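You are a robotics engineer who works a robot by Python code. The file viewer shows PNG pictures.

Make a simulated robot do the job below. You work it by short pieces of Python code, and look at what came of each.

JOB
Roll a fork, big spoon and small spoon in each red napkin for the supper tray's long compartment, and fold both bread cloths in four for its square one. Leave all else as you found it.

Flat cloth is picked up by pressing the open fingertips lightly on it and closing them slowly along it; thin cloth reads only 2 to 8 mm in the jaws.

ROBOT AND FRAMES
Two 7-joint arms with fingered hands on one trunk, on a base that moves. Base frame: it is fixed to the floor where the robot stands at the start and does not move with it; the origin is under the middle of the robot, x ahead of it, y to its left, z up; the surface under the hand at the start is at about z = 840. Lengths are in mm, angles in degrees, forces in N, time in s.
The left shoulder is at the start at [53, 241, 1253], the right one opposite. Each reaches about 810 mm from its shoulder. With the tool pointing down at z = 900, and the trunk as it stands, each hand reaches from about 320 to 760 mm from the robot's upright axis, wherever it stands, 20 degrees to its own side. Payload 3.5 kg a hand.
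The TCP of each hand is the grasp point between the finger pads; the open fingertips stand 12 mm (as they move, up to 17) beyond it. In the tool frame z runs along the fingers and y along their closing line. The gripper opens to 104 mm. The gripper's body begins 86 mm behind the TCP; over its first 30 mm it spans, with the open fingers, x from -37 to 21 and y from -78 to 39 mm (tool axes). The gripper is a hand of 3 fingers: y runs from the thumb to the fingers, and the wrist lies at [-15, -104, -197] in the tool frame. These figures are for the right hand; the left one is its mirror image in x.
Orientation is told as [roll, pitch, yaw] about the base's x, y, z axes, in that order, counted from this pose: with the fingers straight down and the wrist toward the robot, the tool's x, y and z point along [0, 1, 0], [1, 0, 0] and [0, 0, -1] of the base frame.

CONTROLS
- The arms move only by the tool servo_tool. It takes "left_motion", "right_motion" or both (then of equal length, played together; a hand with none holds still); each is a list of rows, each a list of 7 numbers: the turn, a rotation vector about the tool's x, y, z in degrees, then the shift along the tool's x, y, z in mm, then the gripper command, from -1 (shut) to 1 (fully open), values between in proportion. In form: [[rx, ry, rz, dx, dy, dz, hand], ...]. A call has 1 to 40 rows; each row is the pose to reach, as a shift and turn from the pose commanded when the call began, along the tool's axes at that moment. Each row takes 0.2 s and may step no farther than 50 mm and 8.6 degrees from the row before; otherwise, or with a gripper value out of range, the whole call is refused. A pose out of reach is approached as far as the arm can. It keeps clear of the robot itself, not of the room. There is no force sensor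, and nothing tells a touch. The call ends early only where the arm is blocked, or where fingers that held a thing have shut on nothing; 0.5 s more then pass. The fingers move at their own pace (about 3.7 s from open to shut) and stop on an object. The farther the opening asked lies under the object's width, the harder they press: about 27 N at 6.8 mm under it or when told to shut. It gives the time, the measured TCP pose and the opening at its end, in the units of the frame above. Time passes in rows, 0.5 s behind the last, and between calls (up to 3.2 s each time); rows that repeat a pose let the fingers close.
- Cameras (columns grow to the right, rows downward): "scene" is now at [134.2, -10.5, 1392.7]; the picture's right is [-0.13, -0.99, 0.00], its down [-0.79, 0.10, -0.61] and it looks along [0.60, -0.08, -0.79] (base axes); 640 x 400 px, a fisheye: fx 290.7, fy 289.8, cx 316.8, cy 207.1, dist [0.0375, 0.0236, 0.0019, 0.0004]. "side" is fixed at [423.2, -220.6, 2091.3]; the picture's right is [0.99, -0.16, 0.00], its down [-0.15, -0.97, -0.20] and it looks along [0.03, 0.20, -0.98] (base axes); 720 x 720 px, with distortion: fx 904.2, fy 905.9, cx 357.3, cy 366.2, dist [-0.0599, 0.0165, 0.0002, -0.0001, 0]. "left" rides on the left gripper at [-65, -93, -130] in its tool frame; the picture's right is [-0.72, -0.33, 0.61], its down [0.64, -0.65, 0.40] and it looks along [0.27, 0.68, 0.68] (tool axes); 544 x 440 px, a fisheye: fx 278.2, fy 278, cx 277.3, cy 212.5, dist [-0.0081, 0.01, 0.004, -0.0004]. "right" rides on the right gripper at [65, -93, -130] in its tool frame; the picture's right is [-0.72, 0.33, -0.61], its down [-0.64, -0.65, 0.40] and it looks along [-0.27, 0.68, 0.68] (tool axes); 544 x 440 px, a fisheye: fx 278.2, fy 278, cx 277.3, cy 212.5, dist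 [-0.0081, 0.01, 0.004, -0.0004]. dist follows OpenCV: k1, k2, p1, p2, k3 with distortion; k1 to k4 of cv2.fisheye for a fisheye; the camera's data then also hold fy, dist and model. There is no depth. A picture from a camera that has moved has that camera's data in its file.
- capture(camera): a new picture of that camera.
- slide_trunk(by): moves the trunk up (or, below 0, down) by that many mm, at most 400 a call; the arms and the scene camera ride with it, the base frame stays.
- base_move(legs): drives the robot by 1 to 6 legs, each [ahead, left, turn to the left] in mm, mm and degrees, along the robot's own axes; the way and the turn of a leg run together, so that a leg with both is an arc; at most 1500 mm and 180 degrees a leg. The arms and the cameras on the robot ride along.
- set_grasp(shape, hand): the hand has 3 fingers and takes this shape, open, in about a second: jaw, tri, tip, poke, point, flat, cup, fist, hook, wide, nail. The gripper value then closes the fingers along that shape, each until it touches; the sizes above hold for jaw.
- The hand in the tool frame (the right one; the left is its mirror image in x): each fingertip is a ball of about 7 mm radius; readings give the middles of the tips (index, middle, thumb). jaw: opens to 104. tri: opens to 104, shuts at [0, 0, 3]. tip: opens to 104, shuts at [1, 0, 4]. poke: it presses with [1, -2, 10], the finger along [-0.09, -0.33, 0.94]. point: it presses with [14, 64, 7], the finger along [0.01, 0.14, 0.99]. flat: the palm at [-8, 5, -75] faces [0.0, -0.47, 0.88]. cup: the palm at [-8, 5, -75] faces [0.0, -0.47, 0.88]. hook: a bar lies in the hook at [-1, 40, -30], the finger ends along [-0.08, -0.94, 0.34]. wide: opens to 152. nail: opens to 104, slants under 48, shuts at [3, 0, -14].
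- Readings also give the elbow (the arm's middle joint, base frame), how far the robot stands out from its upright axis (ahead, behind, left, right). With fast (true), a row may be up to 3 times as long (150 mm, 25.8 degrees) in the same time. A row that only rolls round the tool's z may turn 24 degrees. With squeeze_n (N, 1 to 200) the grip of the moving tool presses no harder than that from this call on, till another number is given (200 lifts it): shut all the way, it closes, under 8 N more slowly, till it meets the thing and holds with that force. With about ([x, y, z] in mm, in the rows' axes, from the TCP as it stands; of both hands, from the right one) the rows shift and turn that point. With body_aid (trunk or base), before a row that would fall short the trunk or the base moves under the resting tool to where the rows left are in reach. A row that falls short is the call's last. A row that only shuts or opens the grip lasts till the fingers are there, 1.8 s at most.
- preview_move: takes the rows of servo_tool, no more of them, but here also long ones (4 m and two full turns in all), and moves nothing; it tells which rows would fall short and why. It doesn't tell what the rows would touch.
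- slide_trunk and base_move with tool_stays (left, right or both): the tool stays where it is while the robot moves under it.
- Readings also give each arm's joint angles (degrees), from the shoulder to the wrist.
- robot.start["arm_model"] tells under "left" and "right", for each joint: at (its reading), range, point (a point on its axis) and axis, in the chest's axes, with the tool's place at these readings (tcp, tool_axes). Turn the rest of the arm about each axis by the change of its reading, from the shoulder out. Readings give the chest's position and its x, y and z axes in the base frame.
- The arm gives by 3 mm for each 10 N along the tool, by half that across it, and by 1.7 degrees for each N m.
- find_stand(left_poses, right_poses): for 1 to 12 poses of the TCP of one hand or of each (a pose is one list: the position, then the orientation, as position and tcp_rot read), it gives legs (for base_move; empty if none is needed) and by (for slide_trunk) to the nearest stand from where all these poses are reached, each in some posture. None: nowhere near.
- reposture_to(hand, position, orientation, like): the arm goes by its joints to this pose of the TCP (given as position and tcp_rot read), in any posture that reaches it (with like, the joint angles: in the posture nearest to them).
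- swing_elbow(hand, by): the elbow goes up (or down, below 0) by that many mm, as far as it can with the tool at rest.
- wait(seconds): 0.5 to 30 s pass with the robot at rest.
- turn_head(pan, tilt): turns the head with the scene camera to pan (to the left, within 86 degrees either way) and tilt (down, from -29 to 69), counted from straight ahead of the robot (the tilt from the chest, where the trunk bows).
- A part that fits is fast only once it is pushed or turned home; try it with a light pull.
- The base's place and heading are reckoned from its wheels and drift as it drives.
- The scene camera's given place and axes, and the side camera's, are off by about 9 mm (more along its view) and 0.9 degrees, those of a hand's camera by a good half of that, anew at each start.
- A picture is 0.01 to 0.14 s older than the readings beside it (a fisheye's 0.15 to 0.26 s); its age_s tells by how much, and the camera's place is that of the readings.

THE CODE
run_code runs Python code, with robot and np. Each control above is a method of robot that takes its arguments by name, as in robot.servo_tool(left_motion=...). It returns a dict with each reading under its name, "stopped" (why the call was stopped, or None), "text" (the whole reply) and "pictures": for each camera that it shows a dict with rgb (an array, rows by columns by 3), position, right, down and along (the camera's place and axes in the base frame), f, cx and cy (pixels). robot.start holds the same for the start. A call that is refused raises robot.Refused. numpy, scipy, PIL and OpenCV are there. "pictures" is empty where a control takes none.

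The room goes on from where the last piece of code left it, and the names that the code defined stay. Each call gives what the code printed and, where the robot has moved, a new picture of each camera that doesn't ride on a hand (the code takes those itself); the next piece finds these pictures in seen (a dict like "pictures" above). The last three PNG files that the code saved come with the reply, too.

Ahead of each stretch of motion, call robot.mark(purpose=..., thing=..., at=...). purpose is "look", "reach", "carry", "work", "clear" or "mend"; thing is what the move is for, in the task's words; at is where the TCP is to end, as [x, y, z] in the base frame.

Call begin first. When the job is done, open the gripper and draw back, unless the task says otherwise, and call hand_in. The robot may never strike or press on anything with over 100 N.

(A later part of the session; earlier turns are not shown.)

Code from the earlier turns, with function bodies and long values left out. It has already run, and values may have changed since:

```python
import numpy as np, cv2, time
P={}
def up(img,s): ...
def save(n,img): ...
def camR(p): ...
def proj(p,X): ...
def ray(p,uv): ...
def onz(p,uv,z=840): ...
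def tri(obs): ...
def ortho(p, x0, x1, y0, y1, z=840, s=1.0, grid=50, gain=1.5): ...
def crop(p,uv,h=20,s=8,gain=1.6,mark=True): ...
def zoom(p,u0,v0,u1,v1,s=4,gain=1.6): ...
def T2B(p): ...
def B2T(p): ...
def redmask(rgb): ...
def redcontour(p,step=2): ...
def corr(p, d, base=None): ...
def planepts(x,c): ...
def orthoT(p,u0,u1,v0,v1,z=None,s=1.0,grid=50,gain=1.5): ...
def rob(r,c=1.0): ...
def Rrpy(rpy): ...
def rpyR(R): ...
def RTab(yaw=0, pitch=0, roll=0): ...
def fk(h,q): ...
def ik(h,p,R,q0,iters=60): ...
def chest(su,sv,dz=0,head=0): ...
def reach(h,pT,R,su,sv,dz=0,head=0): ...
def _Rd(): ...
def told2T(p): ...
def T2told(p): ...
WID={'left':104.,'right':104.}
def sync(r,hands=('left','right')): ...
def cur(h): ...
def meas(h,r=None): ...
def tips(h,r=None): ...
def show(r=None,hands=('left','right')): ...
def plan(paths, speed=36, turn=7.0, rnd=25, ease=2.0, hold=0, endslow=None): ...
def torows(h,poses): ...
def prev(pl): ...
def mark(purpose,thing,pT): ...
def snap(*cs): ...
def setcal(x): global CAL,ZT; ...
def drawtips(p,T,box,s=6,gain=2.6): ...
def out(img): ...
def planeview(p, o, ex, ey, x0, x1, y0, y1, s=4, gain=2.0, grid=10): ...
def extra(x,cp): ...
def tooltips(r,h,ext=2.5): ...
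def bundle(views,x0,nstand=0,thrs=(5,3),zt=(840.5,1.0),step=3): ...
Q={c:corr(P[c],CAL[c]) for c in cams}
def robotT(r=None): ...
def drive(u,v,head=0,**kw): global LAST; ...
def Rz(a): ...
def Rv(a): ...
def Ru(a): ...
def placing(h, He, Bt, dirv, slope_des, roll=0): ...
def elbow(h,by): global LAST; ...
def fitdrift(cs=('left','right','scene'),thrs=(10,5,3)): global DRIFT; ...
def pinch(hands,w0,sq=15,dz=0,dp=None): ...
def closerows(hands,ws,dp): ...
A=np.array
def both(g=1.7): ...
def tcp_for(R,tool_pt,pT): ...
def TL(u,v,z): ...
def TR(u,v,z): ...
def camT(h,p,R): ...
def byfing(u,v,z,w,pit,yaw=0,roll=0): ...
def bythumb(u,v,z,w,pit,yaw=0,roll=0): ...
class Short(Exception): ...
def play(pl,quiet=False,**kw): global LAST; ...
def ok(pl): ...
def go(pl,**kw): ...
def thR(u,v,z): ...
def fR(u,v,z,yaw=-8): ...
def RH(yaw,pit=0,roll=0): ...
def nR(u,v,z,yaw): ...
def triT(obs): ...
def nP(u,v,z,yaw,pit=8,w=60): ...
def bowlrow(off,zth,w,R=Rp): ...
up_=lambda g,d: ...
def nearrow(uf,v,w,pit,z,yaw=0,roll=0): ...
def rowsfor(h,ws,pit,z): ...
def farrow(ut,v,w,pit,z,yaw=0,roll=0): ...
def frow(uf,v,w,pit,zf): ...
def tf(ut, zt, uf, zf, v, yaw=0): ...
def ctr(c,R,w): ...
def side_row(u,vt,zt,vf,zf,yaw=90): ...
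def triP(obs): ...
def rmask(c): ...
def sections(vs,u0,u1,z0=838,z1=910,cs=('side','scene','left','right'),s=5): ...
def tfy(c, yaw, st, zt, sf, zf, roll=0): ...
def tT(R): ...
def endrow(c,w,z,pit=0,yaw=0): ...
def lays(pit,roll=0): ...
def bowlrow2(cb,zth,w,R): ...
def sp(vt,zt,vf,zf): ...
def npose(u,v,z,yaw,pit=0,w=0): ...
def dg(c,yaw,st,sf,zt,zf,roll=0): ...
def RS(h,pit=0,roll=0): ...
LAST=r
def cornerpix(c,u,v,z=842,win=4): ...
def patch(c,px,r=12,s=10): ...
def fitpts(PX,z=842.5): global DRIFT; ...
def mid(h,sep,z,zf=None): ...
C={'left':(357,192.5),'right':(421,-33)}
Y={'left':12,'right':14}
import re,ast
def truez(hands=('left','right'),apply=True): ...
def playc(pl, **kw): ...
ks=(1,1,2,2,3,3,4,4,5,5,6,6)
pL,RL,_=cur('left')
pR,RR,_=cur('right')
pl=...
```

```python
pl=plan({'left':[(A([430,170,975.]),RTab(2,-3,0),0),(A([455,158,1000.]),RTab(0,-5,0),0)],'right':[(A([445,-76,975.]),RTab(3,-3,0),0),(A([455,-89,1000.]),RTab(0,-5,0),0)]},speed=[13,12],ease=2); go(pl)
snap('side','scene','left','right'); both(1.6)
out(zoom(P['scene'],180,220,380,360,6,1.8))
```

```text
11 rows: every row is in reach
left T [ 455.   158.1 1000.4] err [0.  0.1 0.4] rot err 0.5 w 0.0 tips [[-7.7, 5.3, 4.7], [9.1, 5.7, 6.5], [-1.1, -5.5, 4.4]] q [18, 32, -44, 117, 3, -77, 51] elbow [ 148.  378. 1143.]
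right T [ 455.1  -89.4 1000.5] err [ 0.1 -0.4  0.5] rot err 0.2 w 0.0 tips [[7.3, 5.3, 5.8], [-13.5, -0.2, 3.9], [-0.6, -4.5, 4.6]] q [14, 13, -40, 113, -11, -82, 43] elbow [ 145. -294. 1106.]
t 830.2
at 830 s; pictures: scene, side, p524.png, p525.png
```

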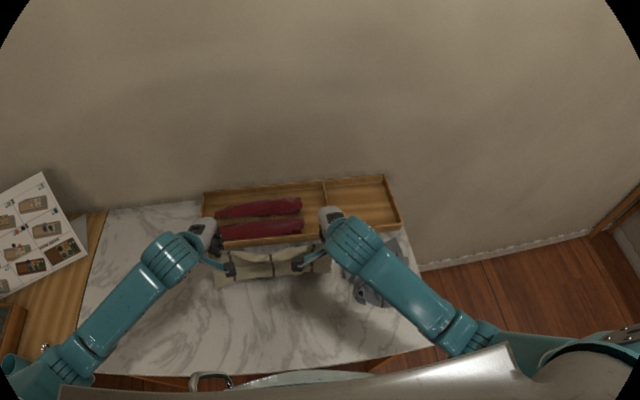

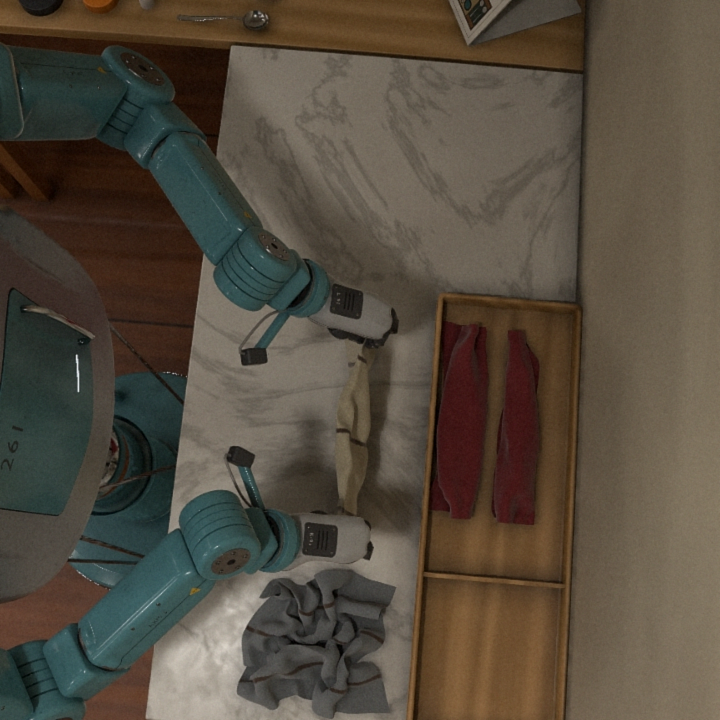

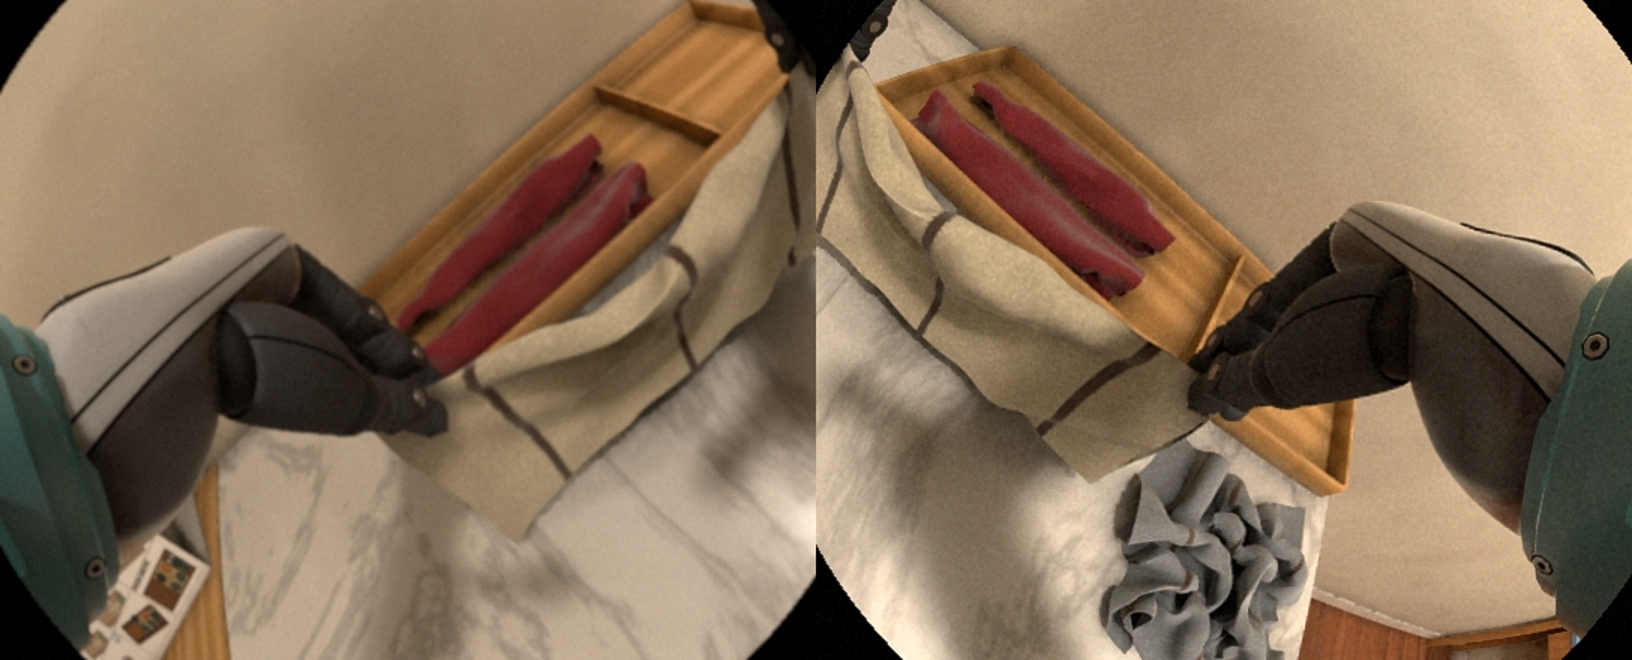

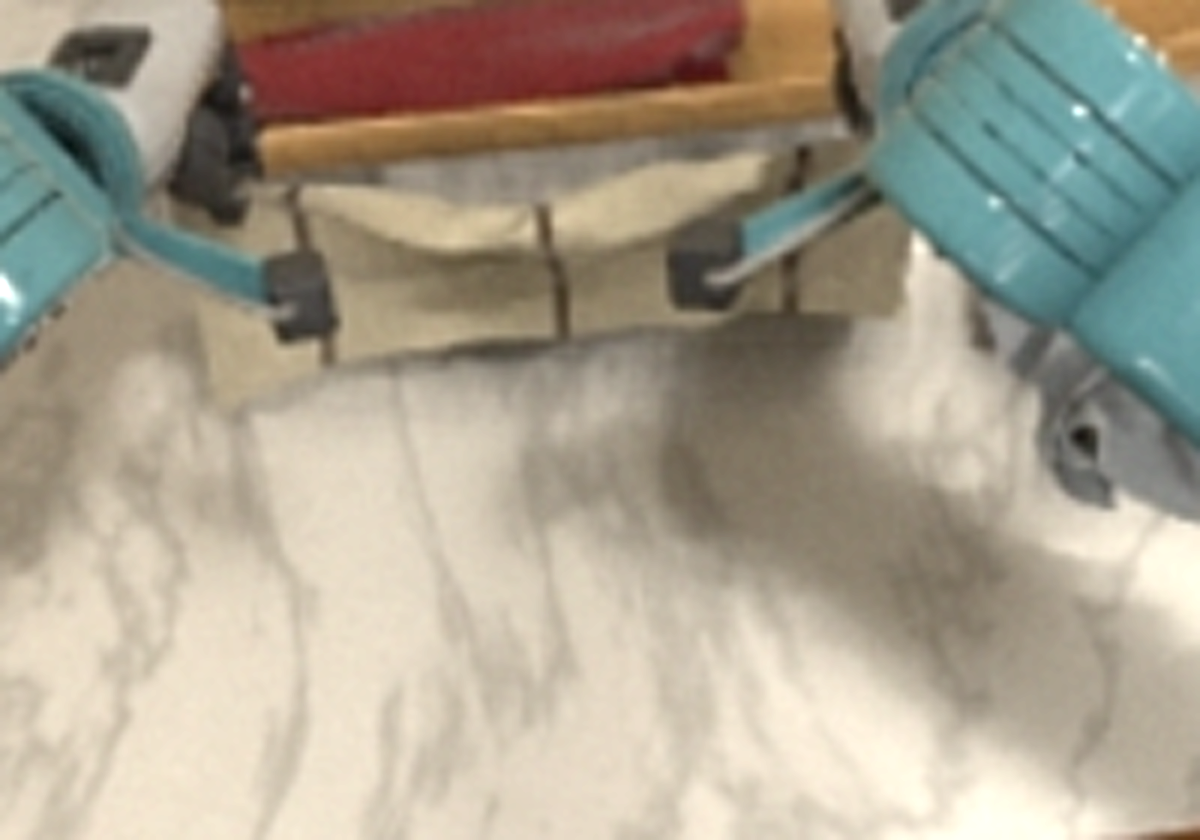

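```python
print('mid end',triP([('left',(461.3,245.3)),('right',(70,220))]))
print('mid top',triP([('left',(448,166.7)),('right',(88,142))]))
print('L stripe end',triP([('left',(379,316)),('scene',(180+328/6,220+362/6))]))
print('R stripe end',triP([('right',((1041-816)/1.5,432/1.5)),('left',(795/1.5,250/1.5))]))
print('NL',triP([('left',(524/1.5,540/1.5)),('scene',(180+225/6,220+412/6))]))
print('NR',triP([('right',((1090-816)/1.5,483/1.5)),('scene',(180+895/6,220+315/6))]))
out(np.concatenate([zoom(P['left'],330,130,544,370,4,1.7),zoom(P['right'],0,100,214,340,4,1.7)],1))
```

```text
mid end (array([444. ,  46.4, 869.4]), [0.2, 0.2])
mid top (array([441.3,  40.4, 986.7]), [0.1, 0.1])
L stripe end (array([440.1, 148.5, 866.3]), [0.5, 0.5])
R stripe end (array([441. , -51.1, 887.7]), [2.8, 2.8])
NL (array([415.5, 191.2, 874.8]), [0.4, 0.4])
NR (array([434.7, -94.9, 875.3]), [0.5, 0.5])
at 830 s; pictures: p526.png
```

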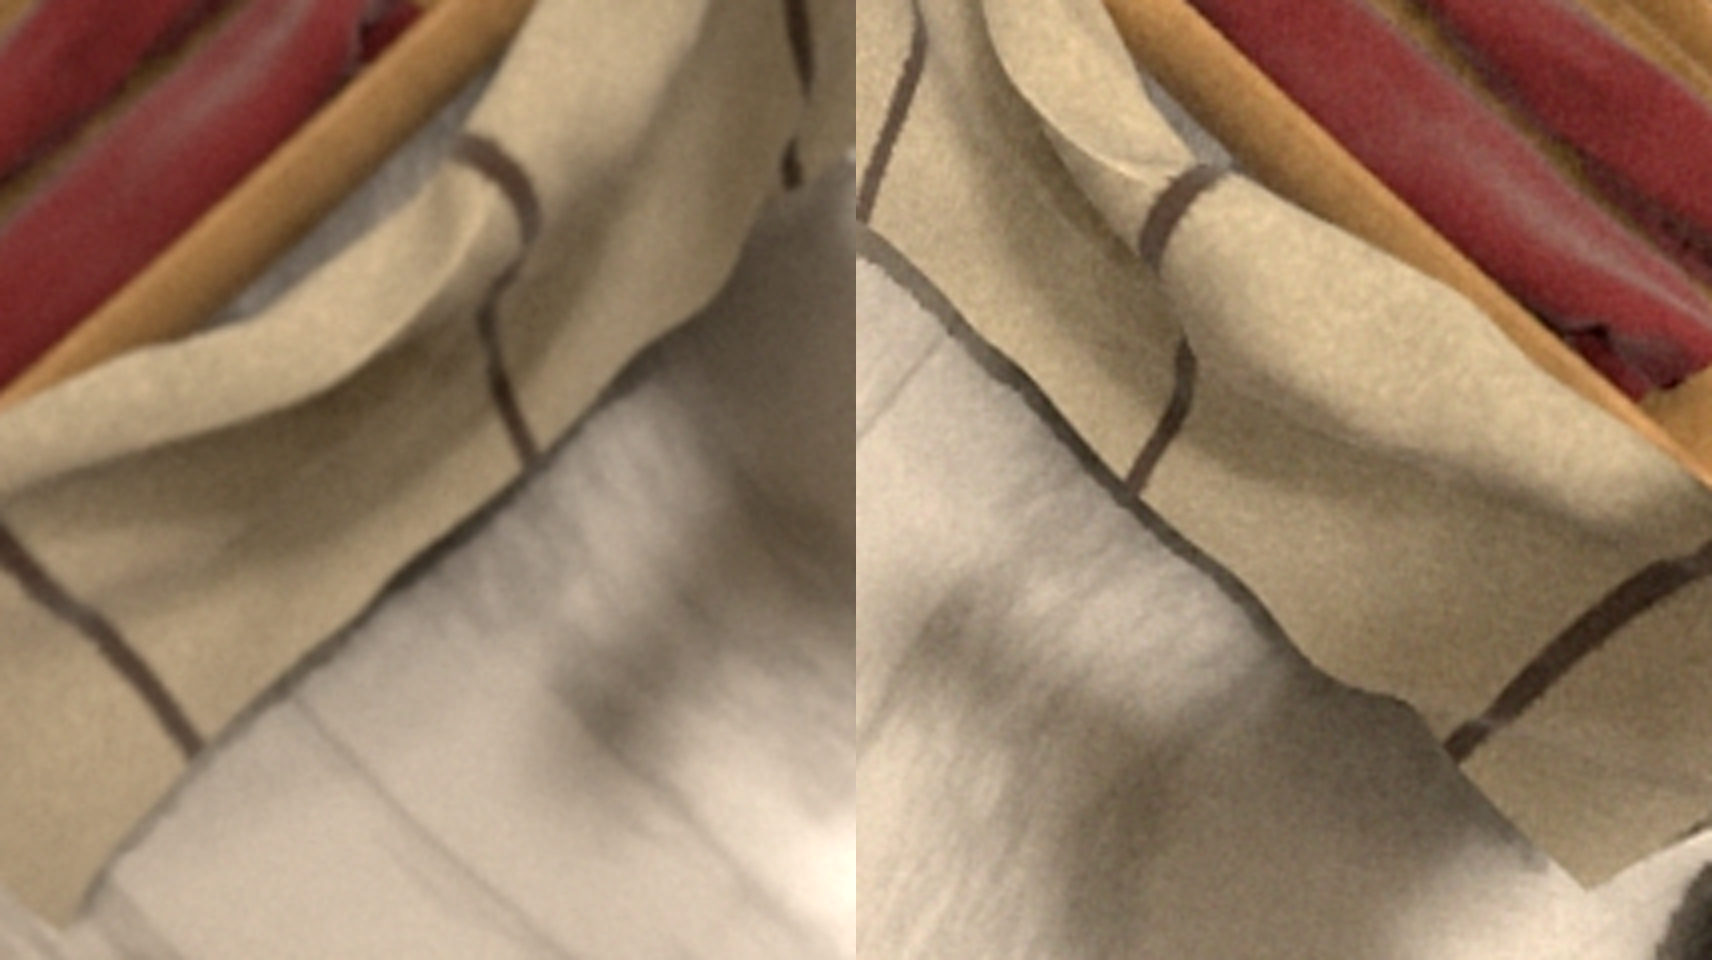

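```python
vL,vR=160,-87
way=[(462,984,-6),(440,968,-10),(405,938,-15),(368,900,-20),(343,872,-24),(330,858,-25)]
mark('work','beige bread cloth, first fold',(330,vR,858))
pl=plan({'left':[endrow((u,vL),0,z,p_) for u,z,p_ in way],'right':[endrow((u,vR),0,z,p_) for u,z,p_ in way]},speed=[9,12,13,13,11,7],ease=1.5); go(pl)
snap('side','scene','left','right'); both(1.6)
out(orthoT(Q['side'],260,520,-140,220,s=3,gain=1.7,z=845,grid=20))
```

```text
20 rows: every row is in reach
left T [330.4 160.1 858.3] err [0.4 0.1 0.3] rot err 0.1 w 0.0 tips [[-8.0, 4.8, 5.2], [9.1, 5.7, 6.5], [0.5, -6.6, 4.7]] q [-14, 30, -48, 100, -66, -46, 95] elbow [  -5.  365. 1126.]
right T [330.3 -87.6 858.7] err [ 0.3 -0.6  0.7] rot err 0.1 w 0.0 tips [[6.3, 4.3, 5.2], [-13.5, -0.2, 3.9], [-0.6, -4.5, 4.6]] q [-13, 17, -52, 95, -69, -51, 90] elbow [   4. -314. 1104.]
t 835.5
at 836 s; pictures: scene, side, p527.png, p528.png
```

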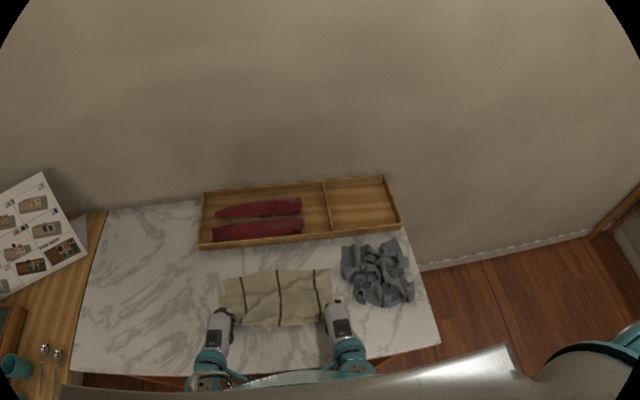

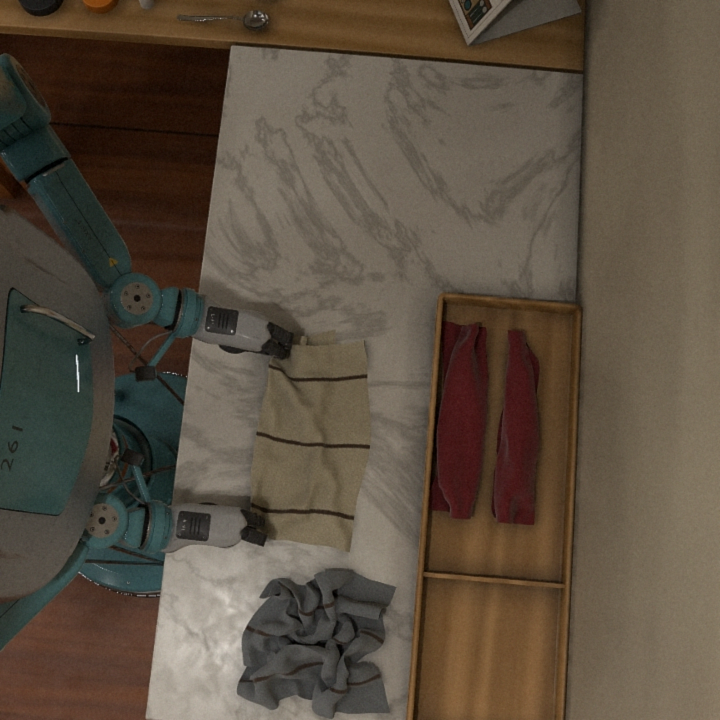

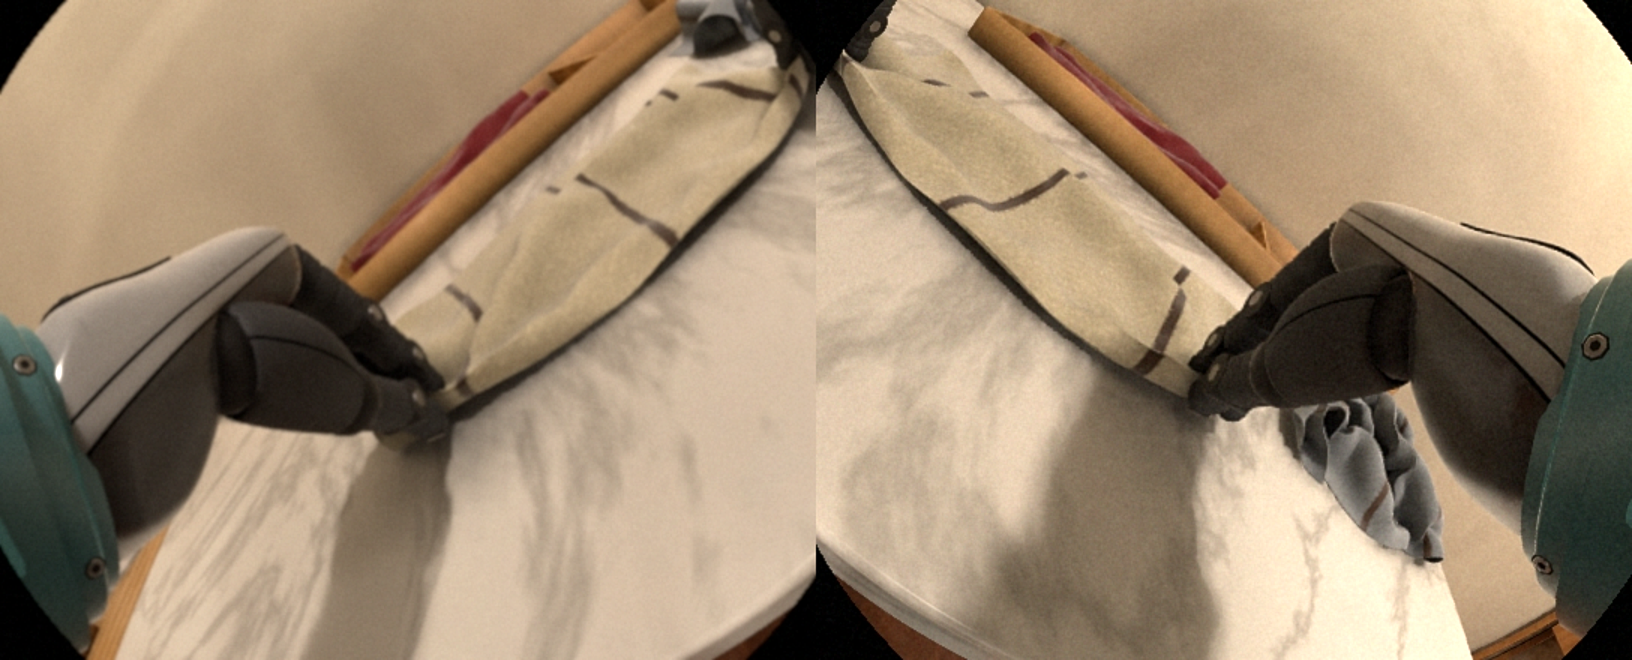

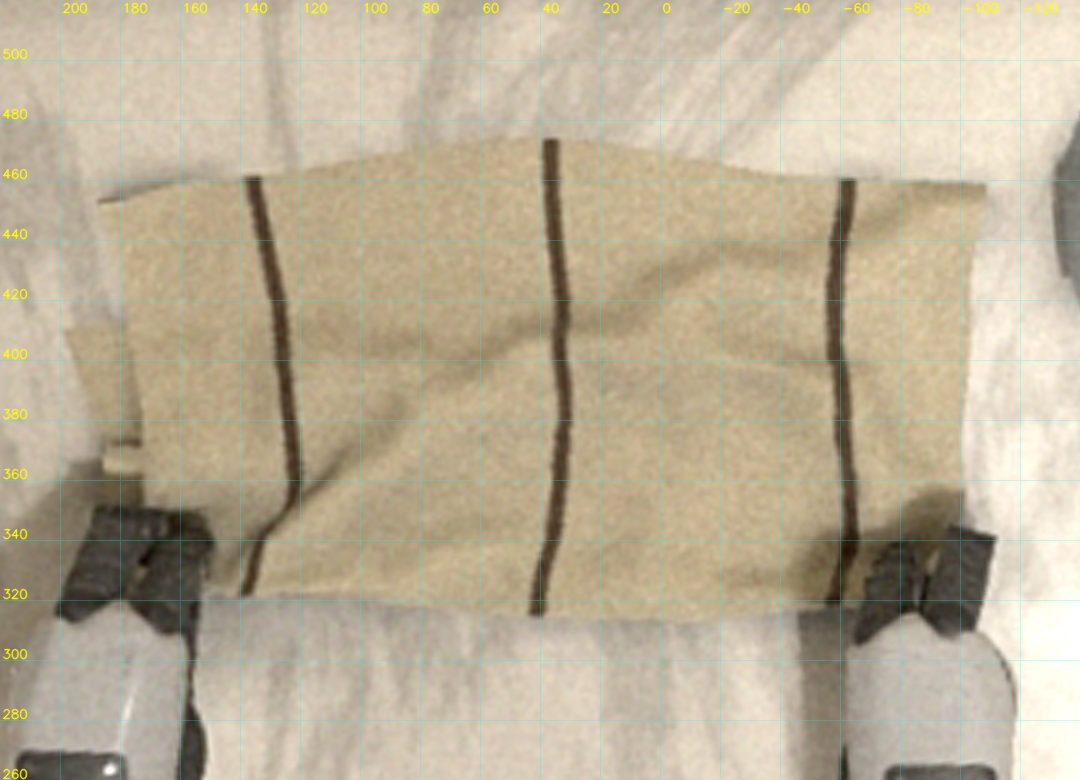

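```python
mark('mend','beige bread cloth, first fold',(345,vR,998))
way=[(334,885,-18),(342,950,-3),(345,998,8)]
pl=plan({'left':[endrow((u,vL+1),0,z,p_) for u,z,p_ in way],'right':[endrow((u,vR-1),0,z,p_) for u,z,p_ in way]},speed=[12,16,14],ease=2); go(pl)
snap('side','scene','left','right'); both(1.6)
out(orthoT(Q['side'],260,460,-140,240,s=3,gain=1.7,z=870,grid=20))
```

```text
12 rows: every row is in reach
left T [345.4 161.7 998.4] err [0.4 0.7 0.4] rot err 0.2 w 0.0 tips [[-7.4, 6.0, 5.1], [9.1, 5.7, 6.5], [0.5, -6.6, 4.7]] q [8, 34, -41, 132, 8, -92, 50] elbow [ 102.  388. 1137.]
right T [345.3 -88.8 998.5] err [ 0.3 -0.8  0.5] rot err 0.2 w 0.0 tips [[6.8, 6.6, 5.7], [-13.5, -0.2, 3.9], [-0.2, -2.9, 4.1]] q [4, 13, -42, 126, -9, -99, 42] elbow [  96. -293. 1096.]
t 838.4
at 839 s; pictures: scene, side, p529.png, p530.png
```

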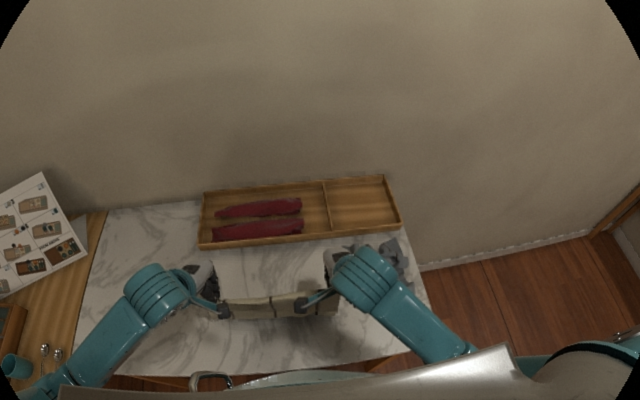

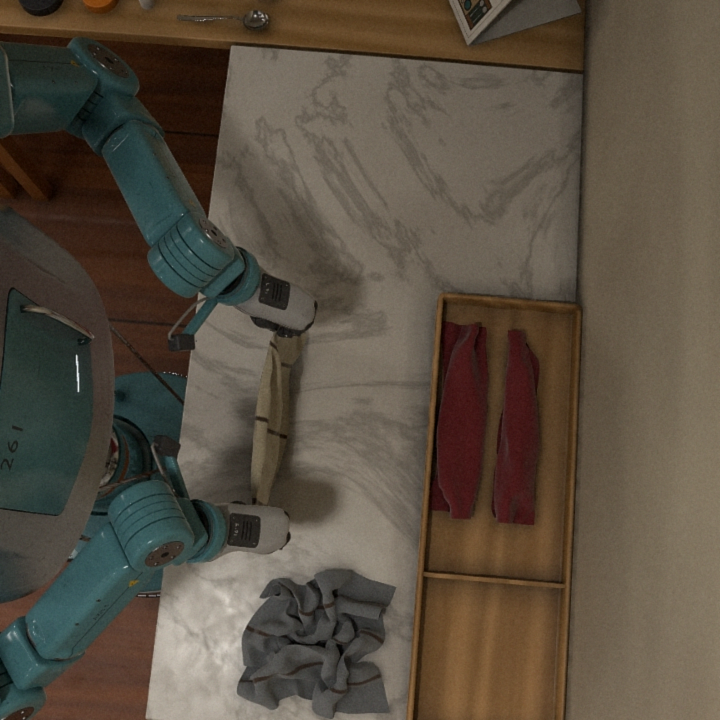

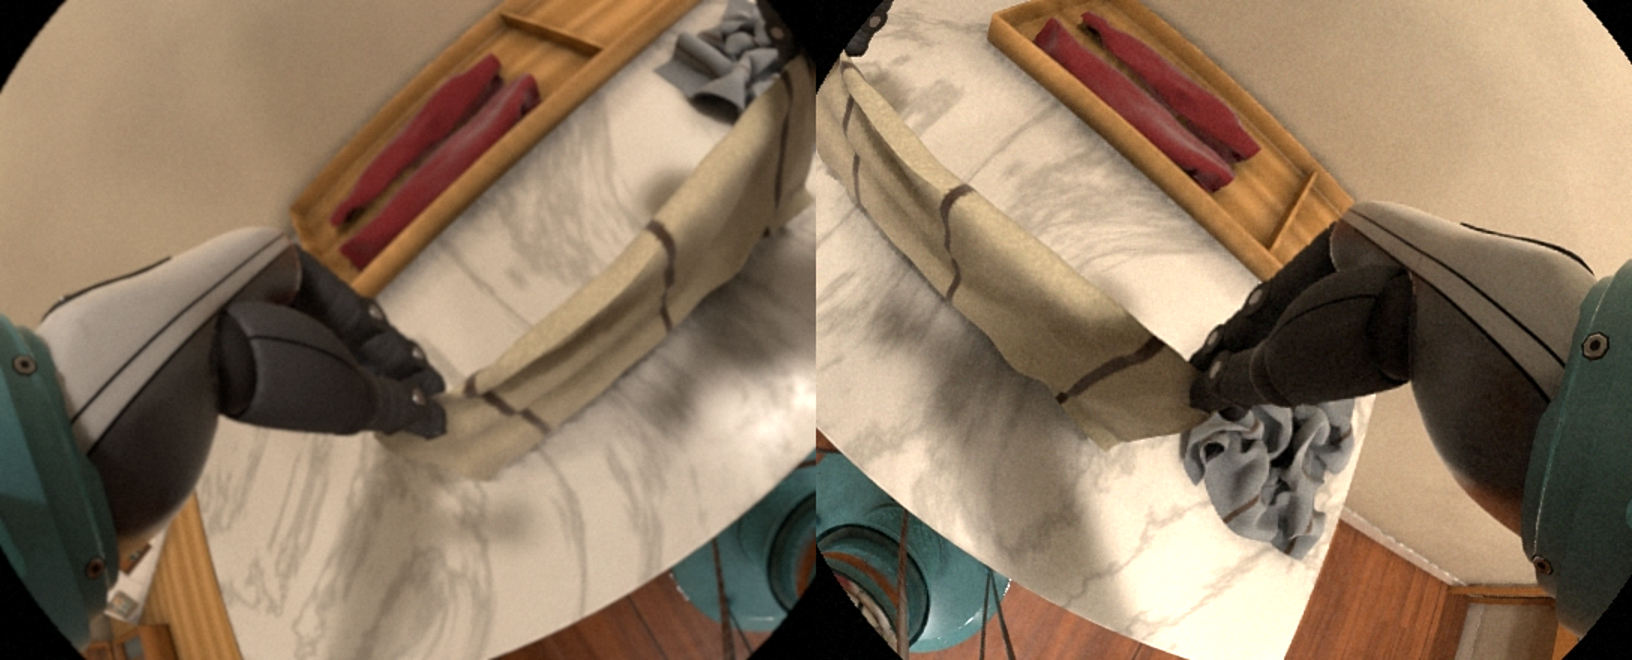

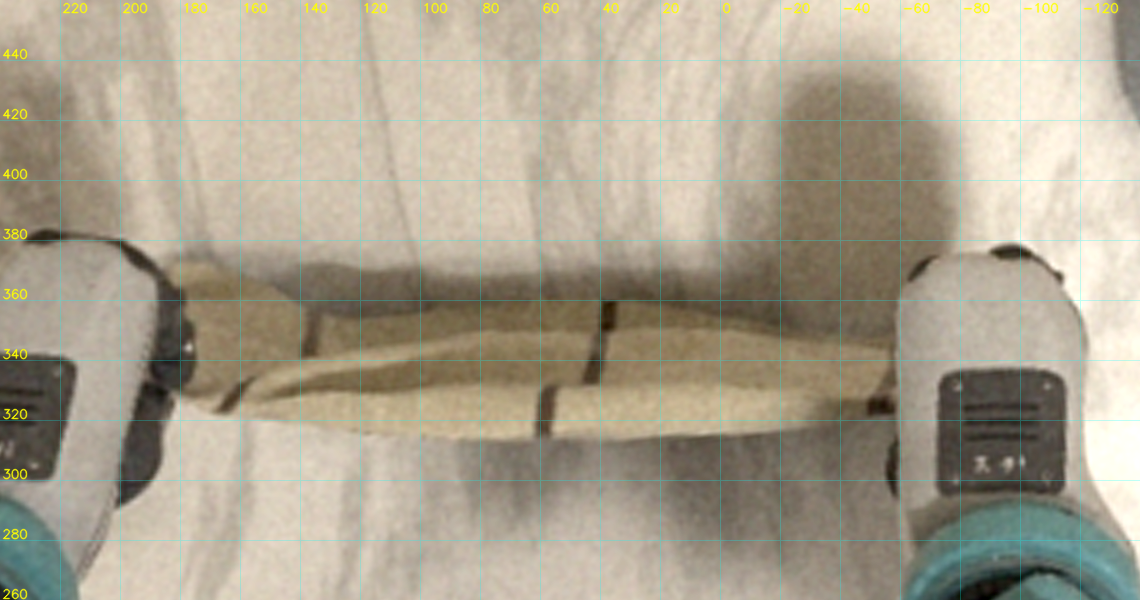

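```python
import inspect, time
print(cur('left'), cur('right'))
```

```text
(array([345., 161., 998.]), array([[ 0.25038   ,  0.95872569, -0.13474011],
       [ 0.96814764, -0.24794332,  0.03484616],
       [ 0.        , -0.1391731 , -0.99026807]]), 0) (array([345., -88., 998.]), array([[ 0.25038   ,  0.95872569, -0.13474011],
       [ 0.96814764, -0.24794332,  0.03484616],
       [ 0.        , -0.1391731 , -0.99026807]]), 0)
at 839 s; pictures: none, as the robot has not moved
```

```python
snap('scene','side','left','right')
both(1.7)
out(zoom(P['scene'],100,60,540,400,s=2.5,gain=1.5))
out(orthoT(Q['side'],180,780,-360,320,s=1.5))
```

```text
at 839 s; pictures: p531.png, p532.png, p533.png
```

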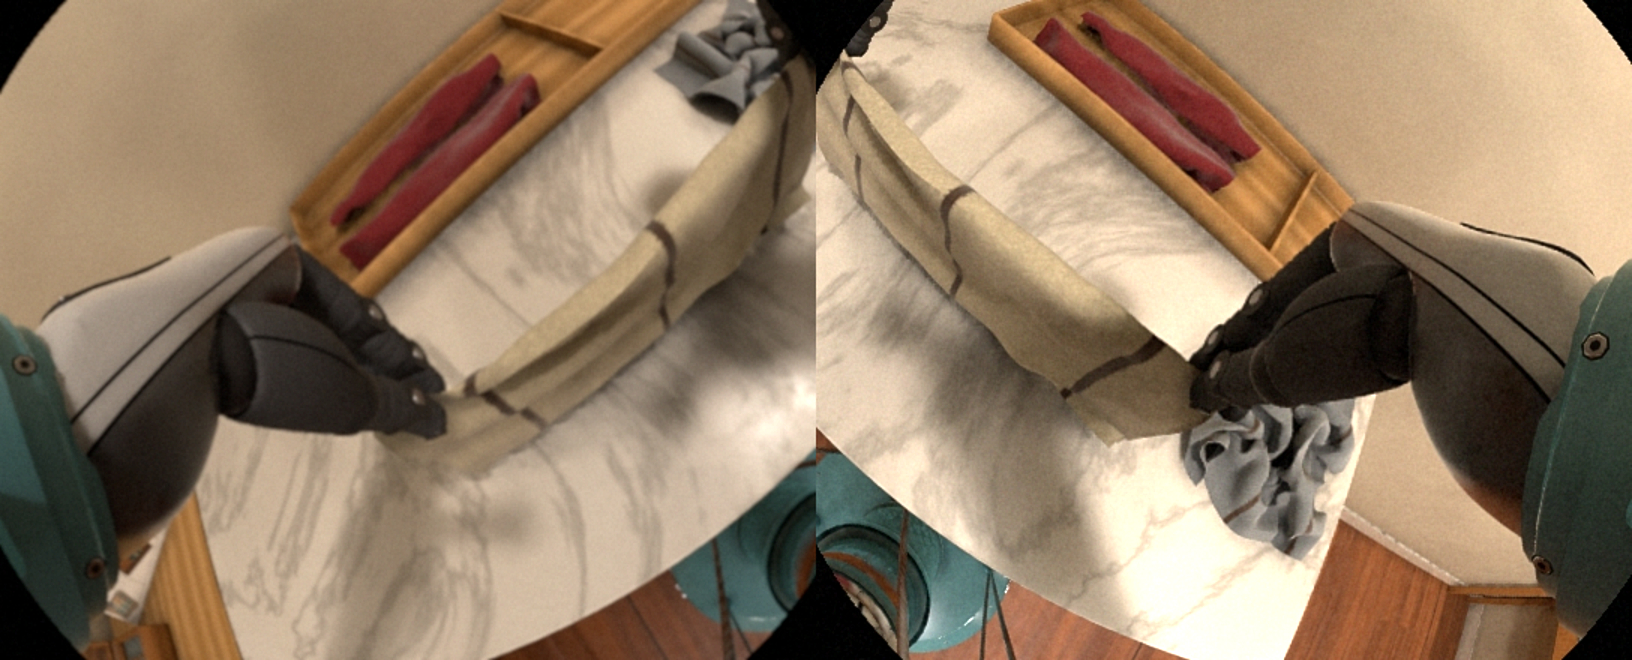

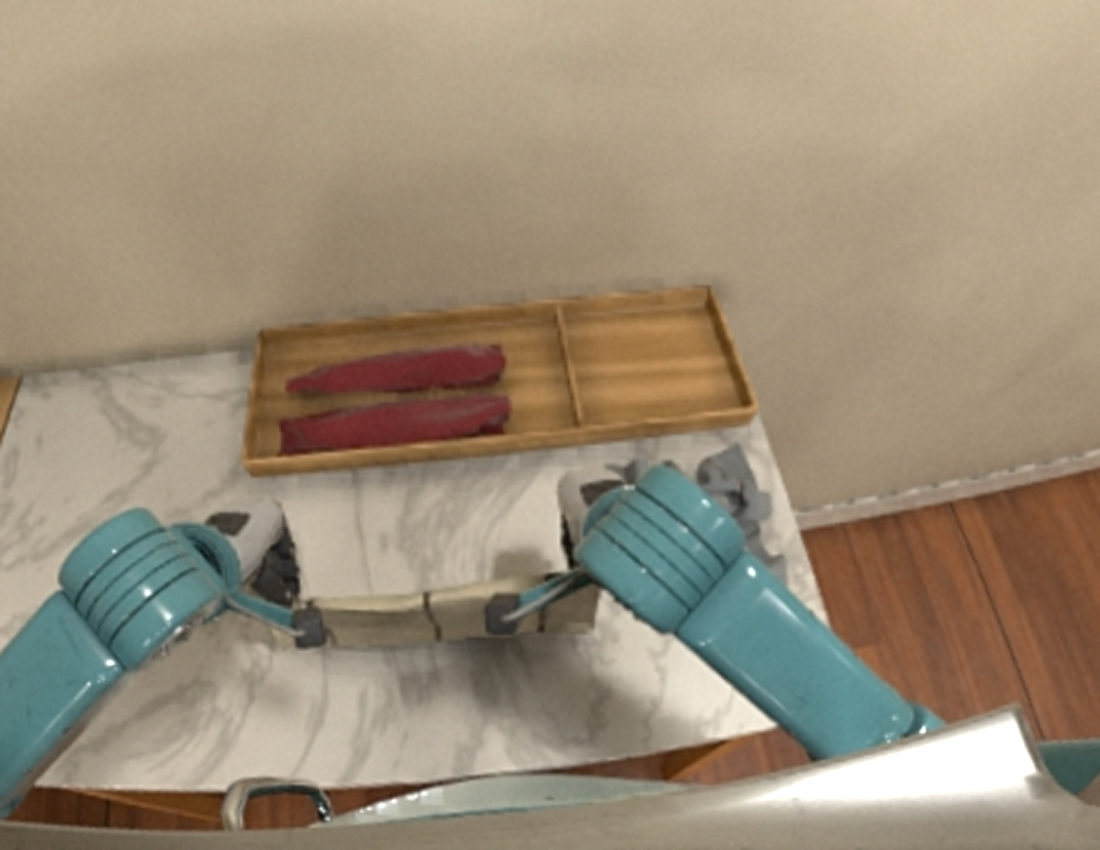

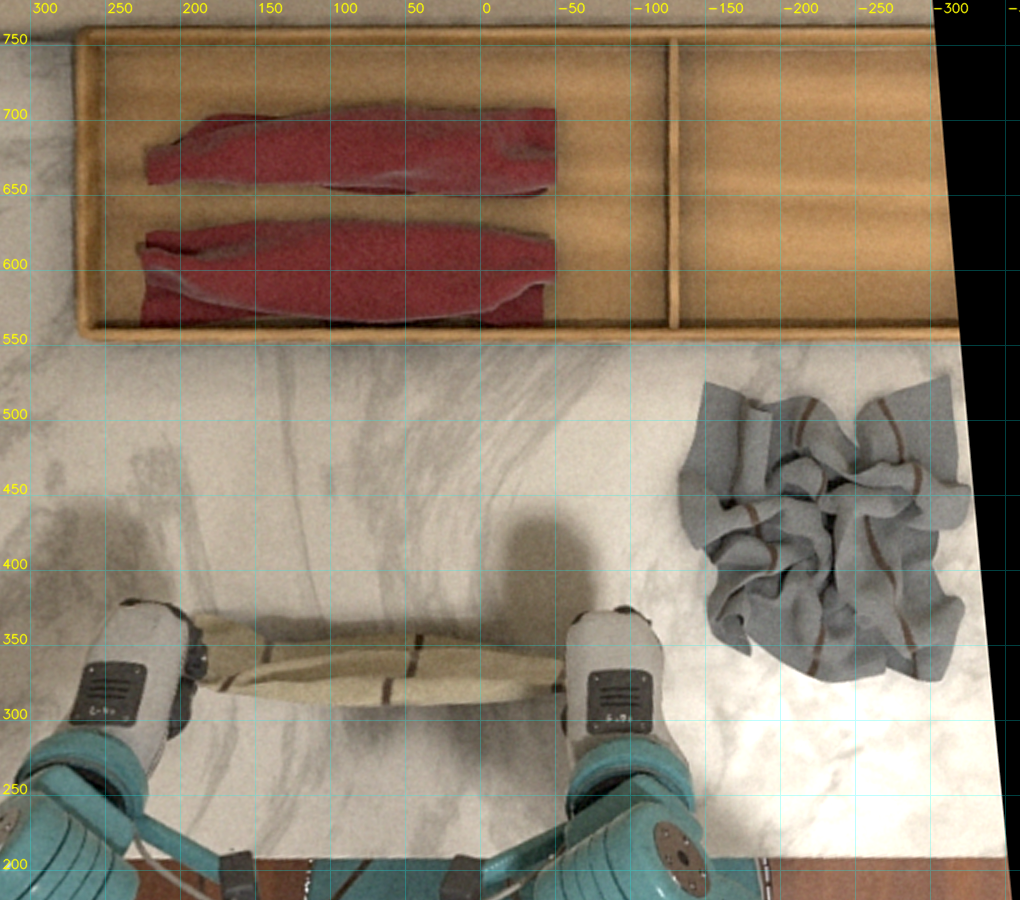

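```python
out(zoom(P['left'],230,130,544,340,s=4,gain=1.8))
out(zoom(P['right'],0,30,314,320,s=4,gain=1.8))
out(zoom(P['scene'],190,270,360,335,s=8,gain=1.8))
```

```text
at 839 s; pictures: p534.png, p535.png, p536.png
```

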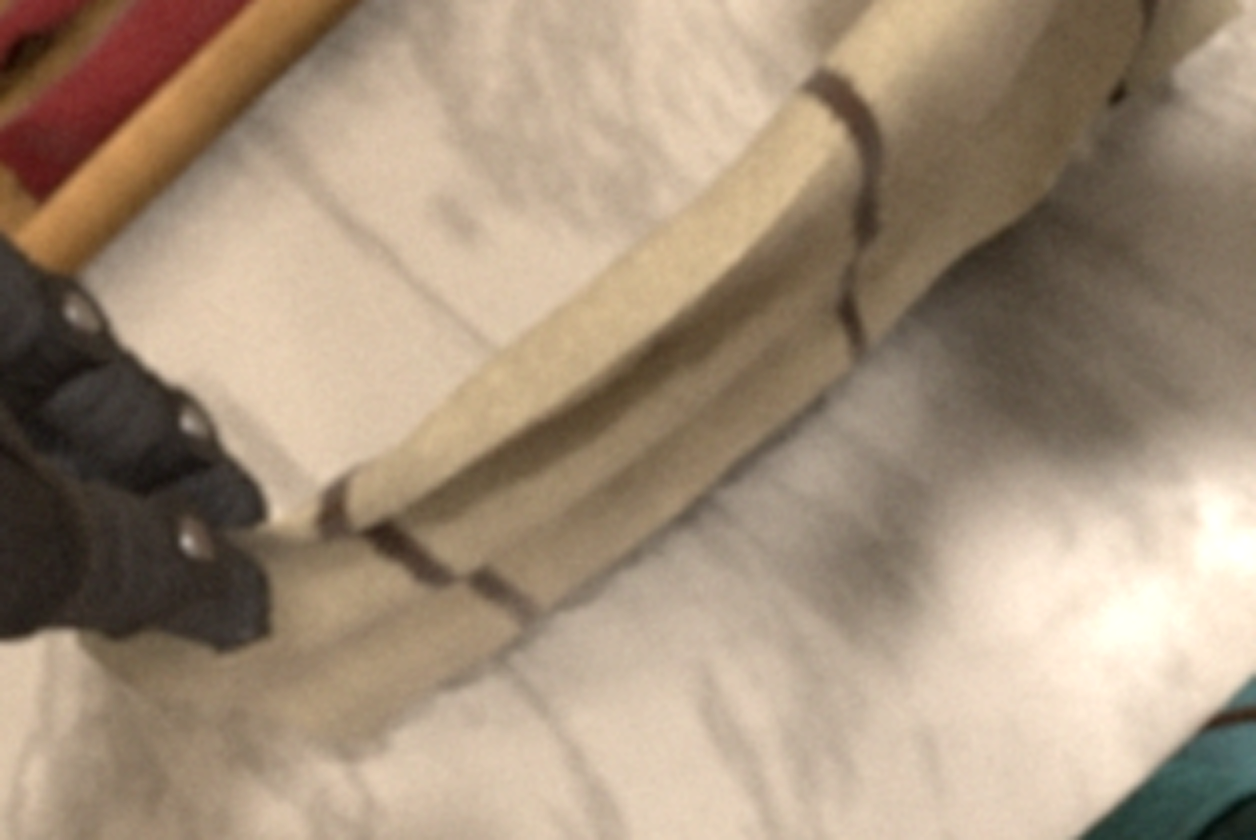

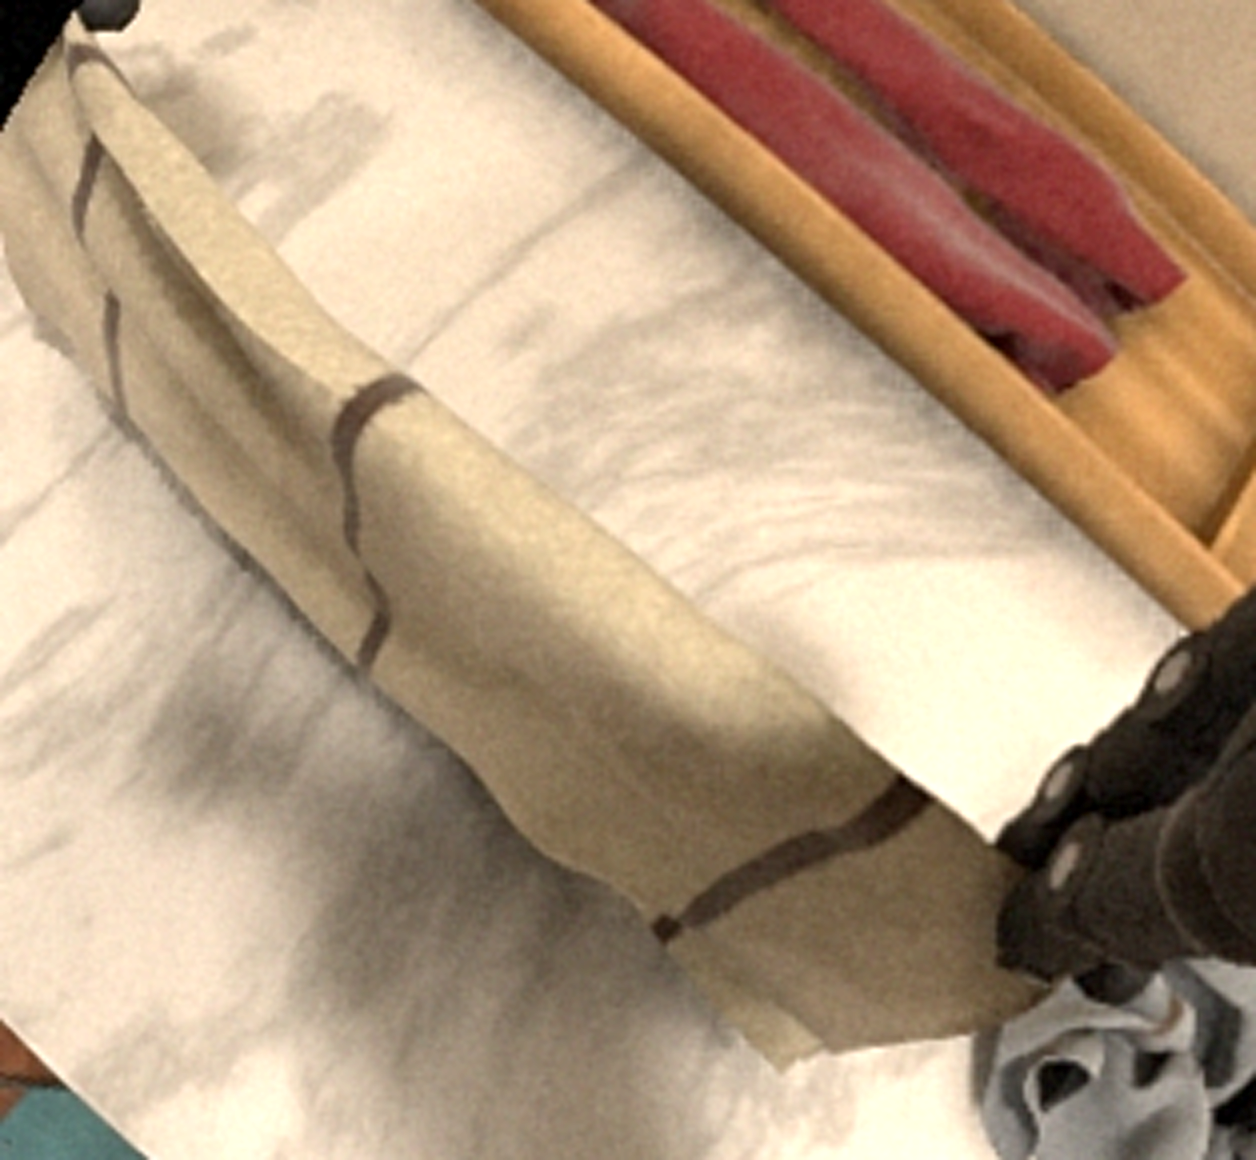

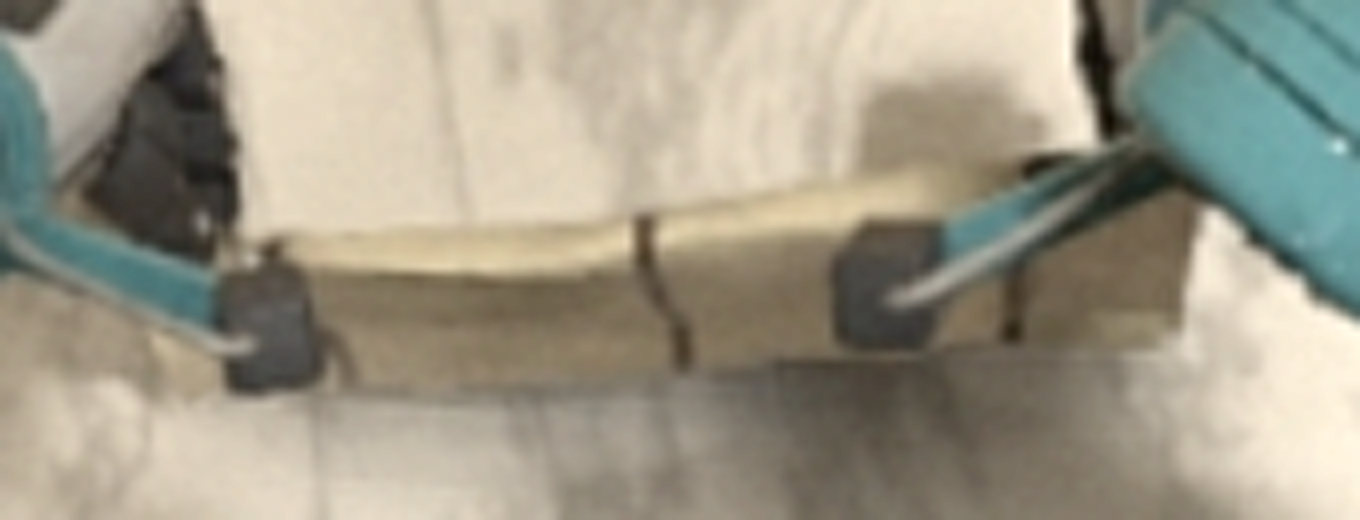

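```python
Lz=lambda a,b:('left',(230+a/4,130+b/4)); Rz=lambda a,b:('right',(a/4,30+b/4)); Sz=lambda a,b:('scene',(190+a/8,270+b/8))
print('s1 end',triP([Lz(533,612),Rz(124,425),Sz(348,385)]))
print('s1 restart',triP([Lz(474,578),Rz(112,295)]))
print('s1 break',triP([Lz(455,580),Rz(82,238)]))
print('s1 under nose',triP([Lz(378,530),Rz(98,143)]))
print('s2 end',triP([Lz(858,352),Rz(366,665),Sz(683,368)]))
print('s2 kink',triP([Lz(845,305),Rz(383,612),Sz(680,325)]))
print('s2 nose',triP([Lz(872,150),Rz(343,440)]))
print('s3 end',triP([Lz(1117,100),Rz(662,935),Sz(1012,338)]))
print('R far corner',triP([Rz(783,1070),Sz(1178,348)]))
print('R near corner',triP([Rz(822,1050),Sz(1182,315)]))
```

```text
s1 end (array([337.1, 149.7, 865.8]), [1.7, 2.9, 1.6])
s1 restart (array([338. , 144.3, 921.3]), [0.3, 0.3])
s1 break (array([332.2, 141.3, 947.4]), [0.1, 0.1])
s1 under nose (array([340.4, 142.7, 968.2]), [0.5, 0.5])
s2 end (array([335.3,  47. , 872.9]), [0.2, 0.2, 0.4])
s2 kink (array([340.5,  45.7, 896.7]), [0.9, 0.7, 1.0])
s2 nose (array([328.5,  44.1, 985.4]), [0.0, 0.0])
s3 end (array([335.6, -51.4, 869.3]), [0.1, 0.4, 0.3])
R far corner (array([ 333.5, -102.7,  842.8]), [1.1, 1.1])
R near corner (array([ 339.8, -104.1,  859.4]), [0.2, 0.2])
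at 839 s; pictures: none, as the robot has not moved
```

```python
def two(seq,vl,vr,w=0):
    return {h:[(A([u,v,z],float),RTab(0,p,0),w) for u,z,p in seq] for h,v in (('left',vl),('right',vr))}
seq=[(405,1002,0),(470,1000,-9),(415,955,-14),(372,915,-19),(348,892,-22),(343,886,-23)]
pl=two(seq,160,-87)
if ok(pl):
    mark('work','beige bread cloth',(343,36,886))
    play(pl,fast=True,squeeze_n=27)
    snap('scene','side','left','right')
    both(1.7)
    out(orthoT(Q['side'],180,620,-200,300,s=2))
```

```text
6 rows: every row is in reach
left T [343.1 159.6 885.5] err [ 0.1 -0.4 -0.5] rot err 0.2 w 0.0 tips [[-5.9, 4.4, 4.7], [8.7, 4.9, 4.6], [-0.5, -5.5, 4.9]] q [-16, 29, -44, 108, -55, -46, 82] elbow [  -9.  365. 1127.]
right T [343.1 -87.4 886.7] err [ 0.1 -0.4  0.7] rot err 0.3 w 0.0 tips [[7.2, 5.4, 5.8], [-13.3, -1.2, 3.3], [-0.2, -2.9, 4.1]] q [-13, 17, -49, 103, -60, -52, 79] elbow [   5. -316. 1104.]
t 841.2
at 841 s; pictures: scene, side, p537.png, p538.png
```

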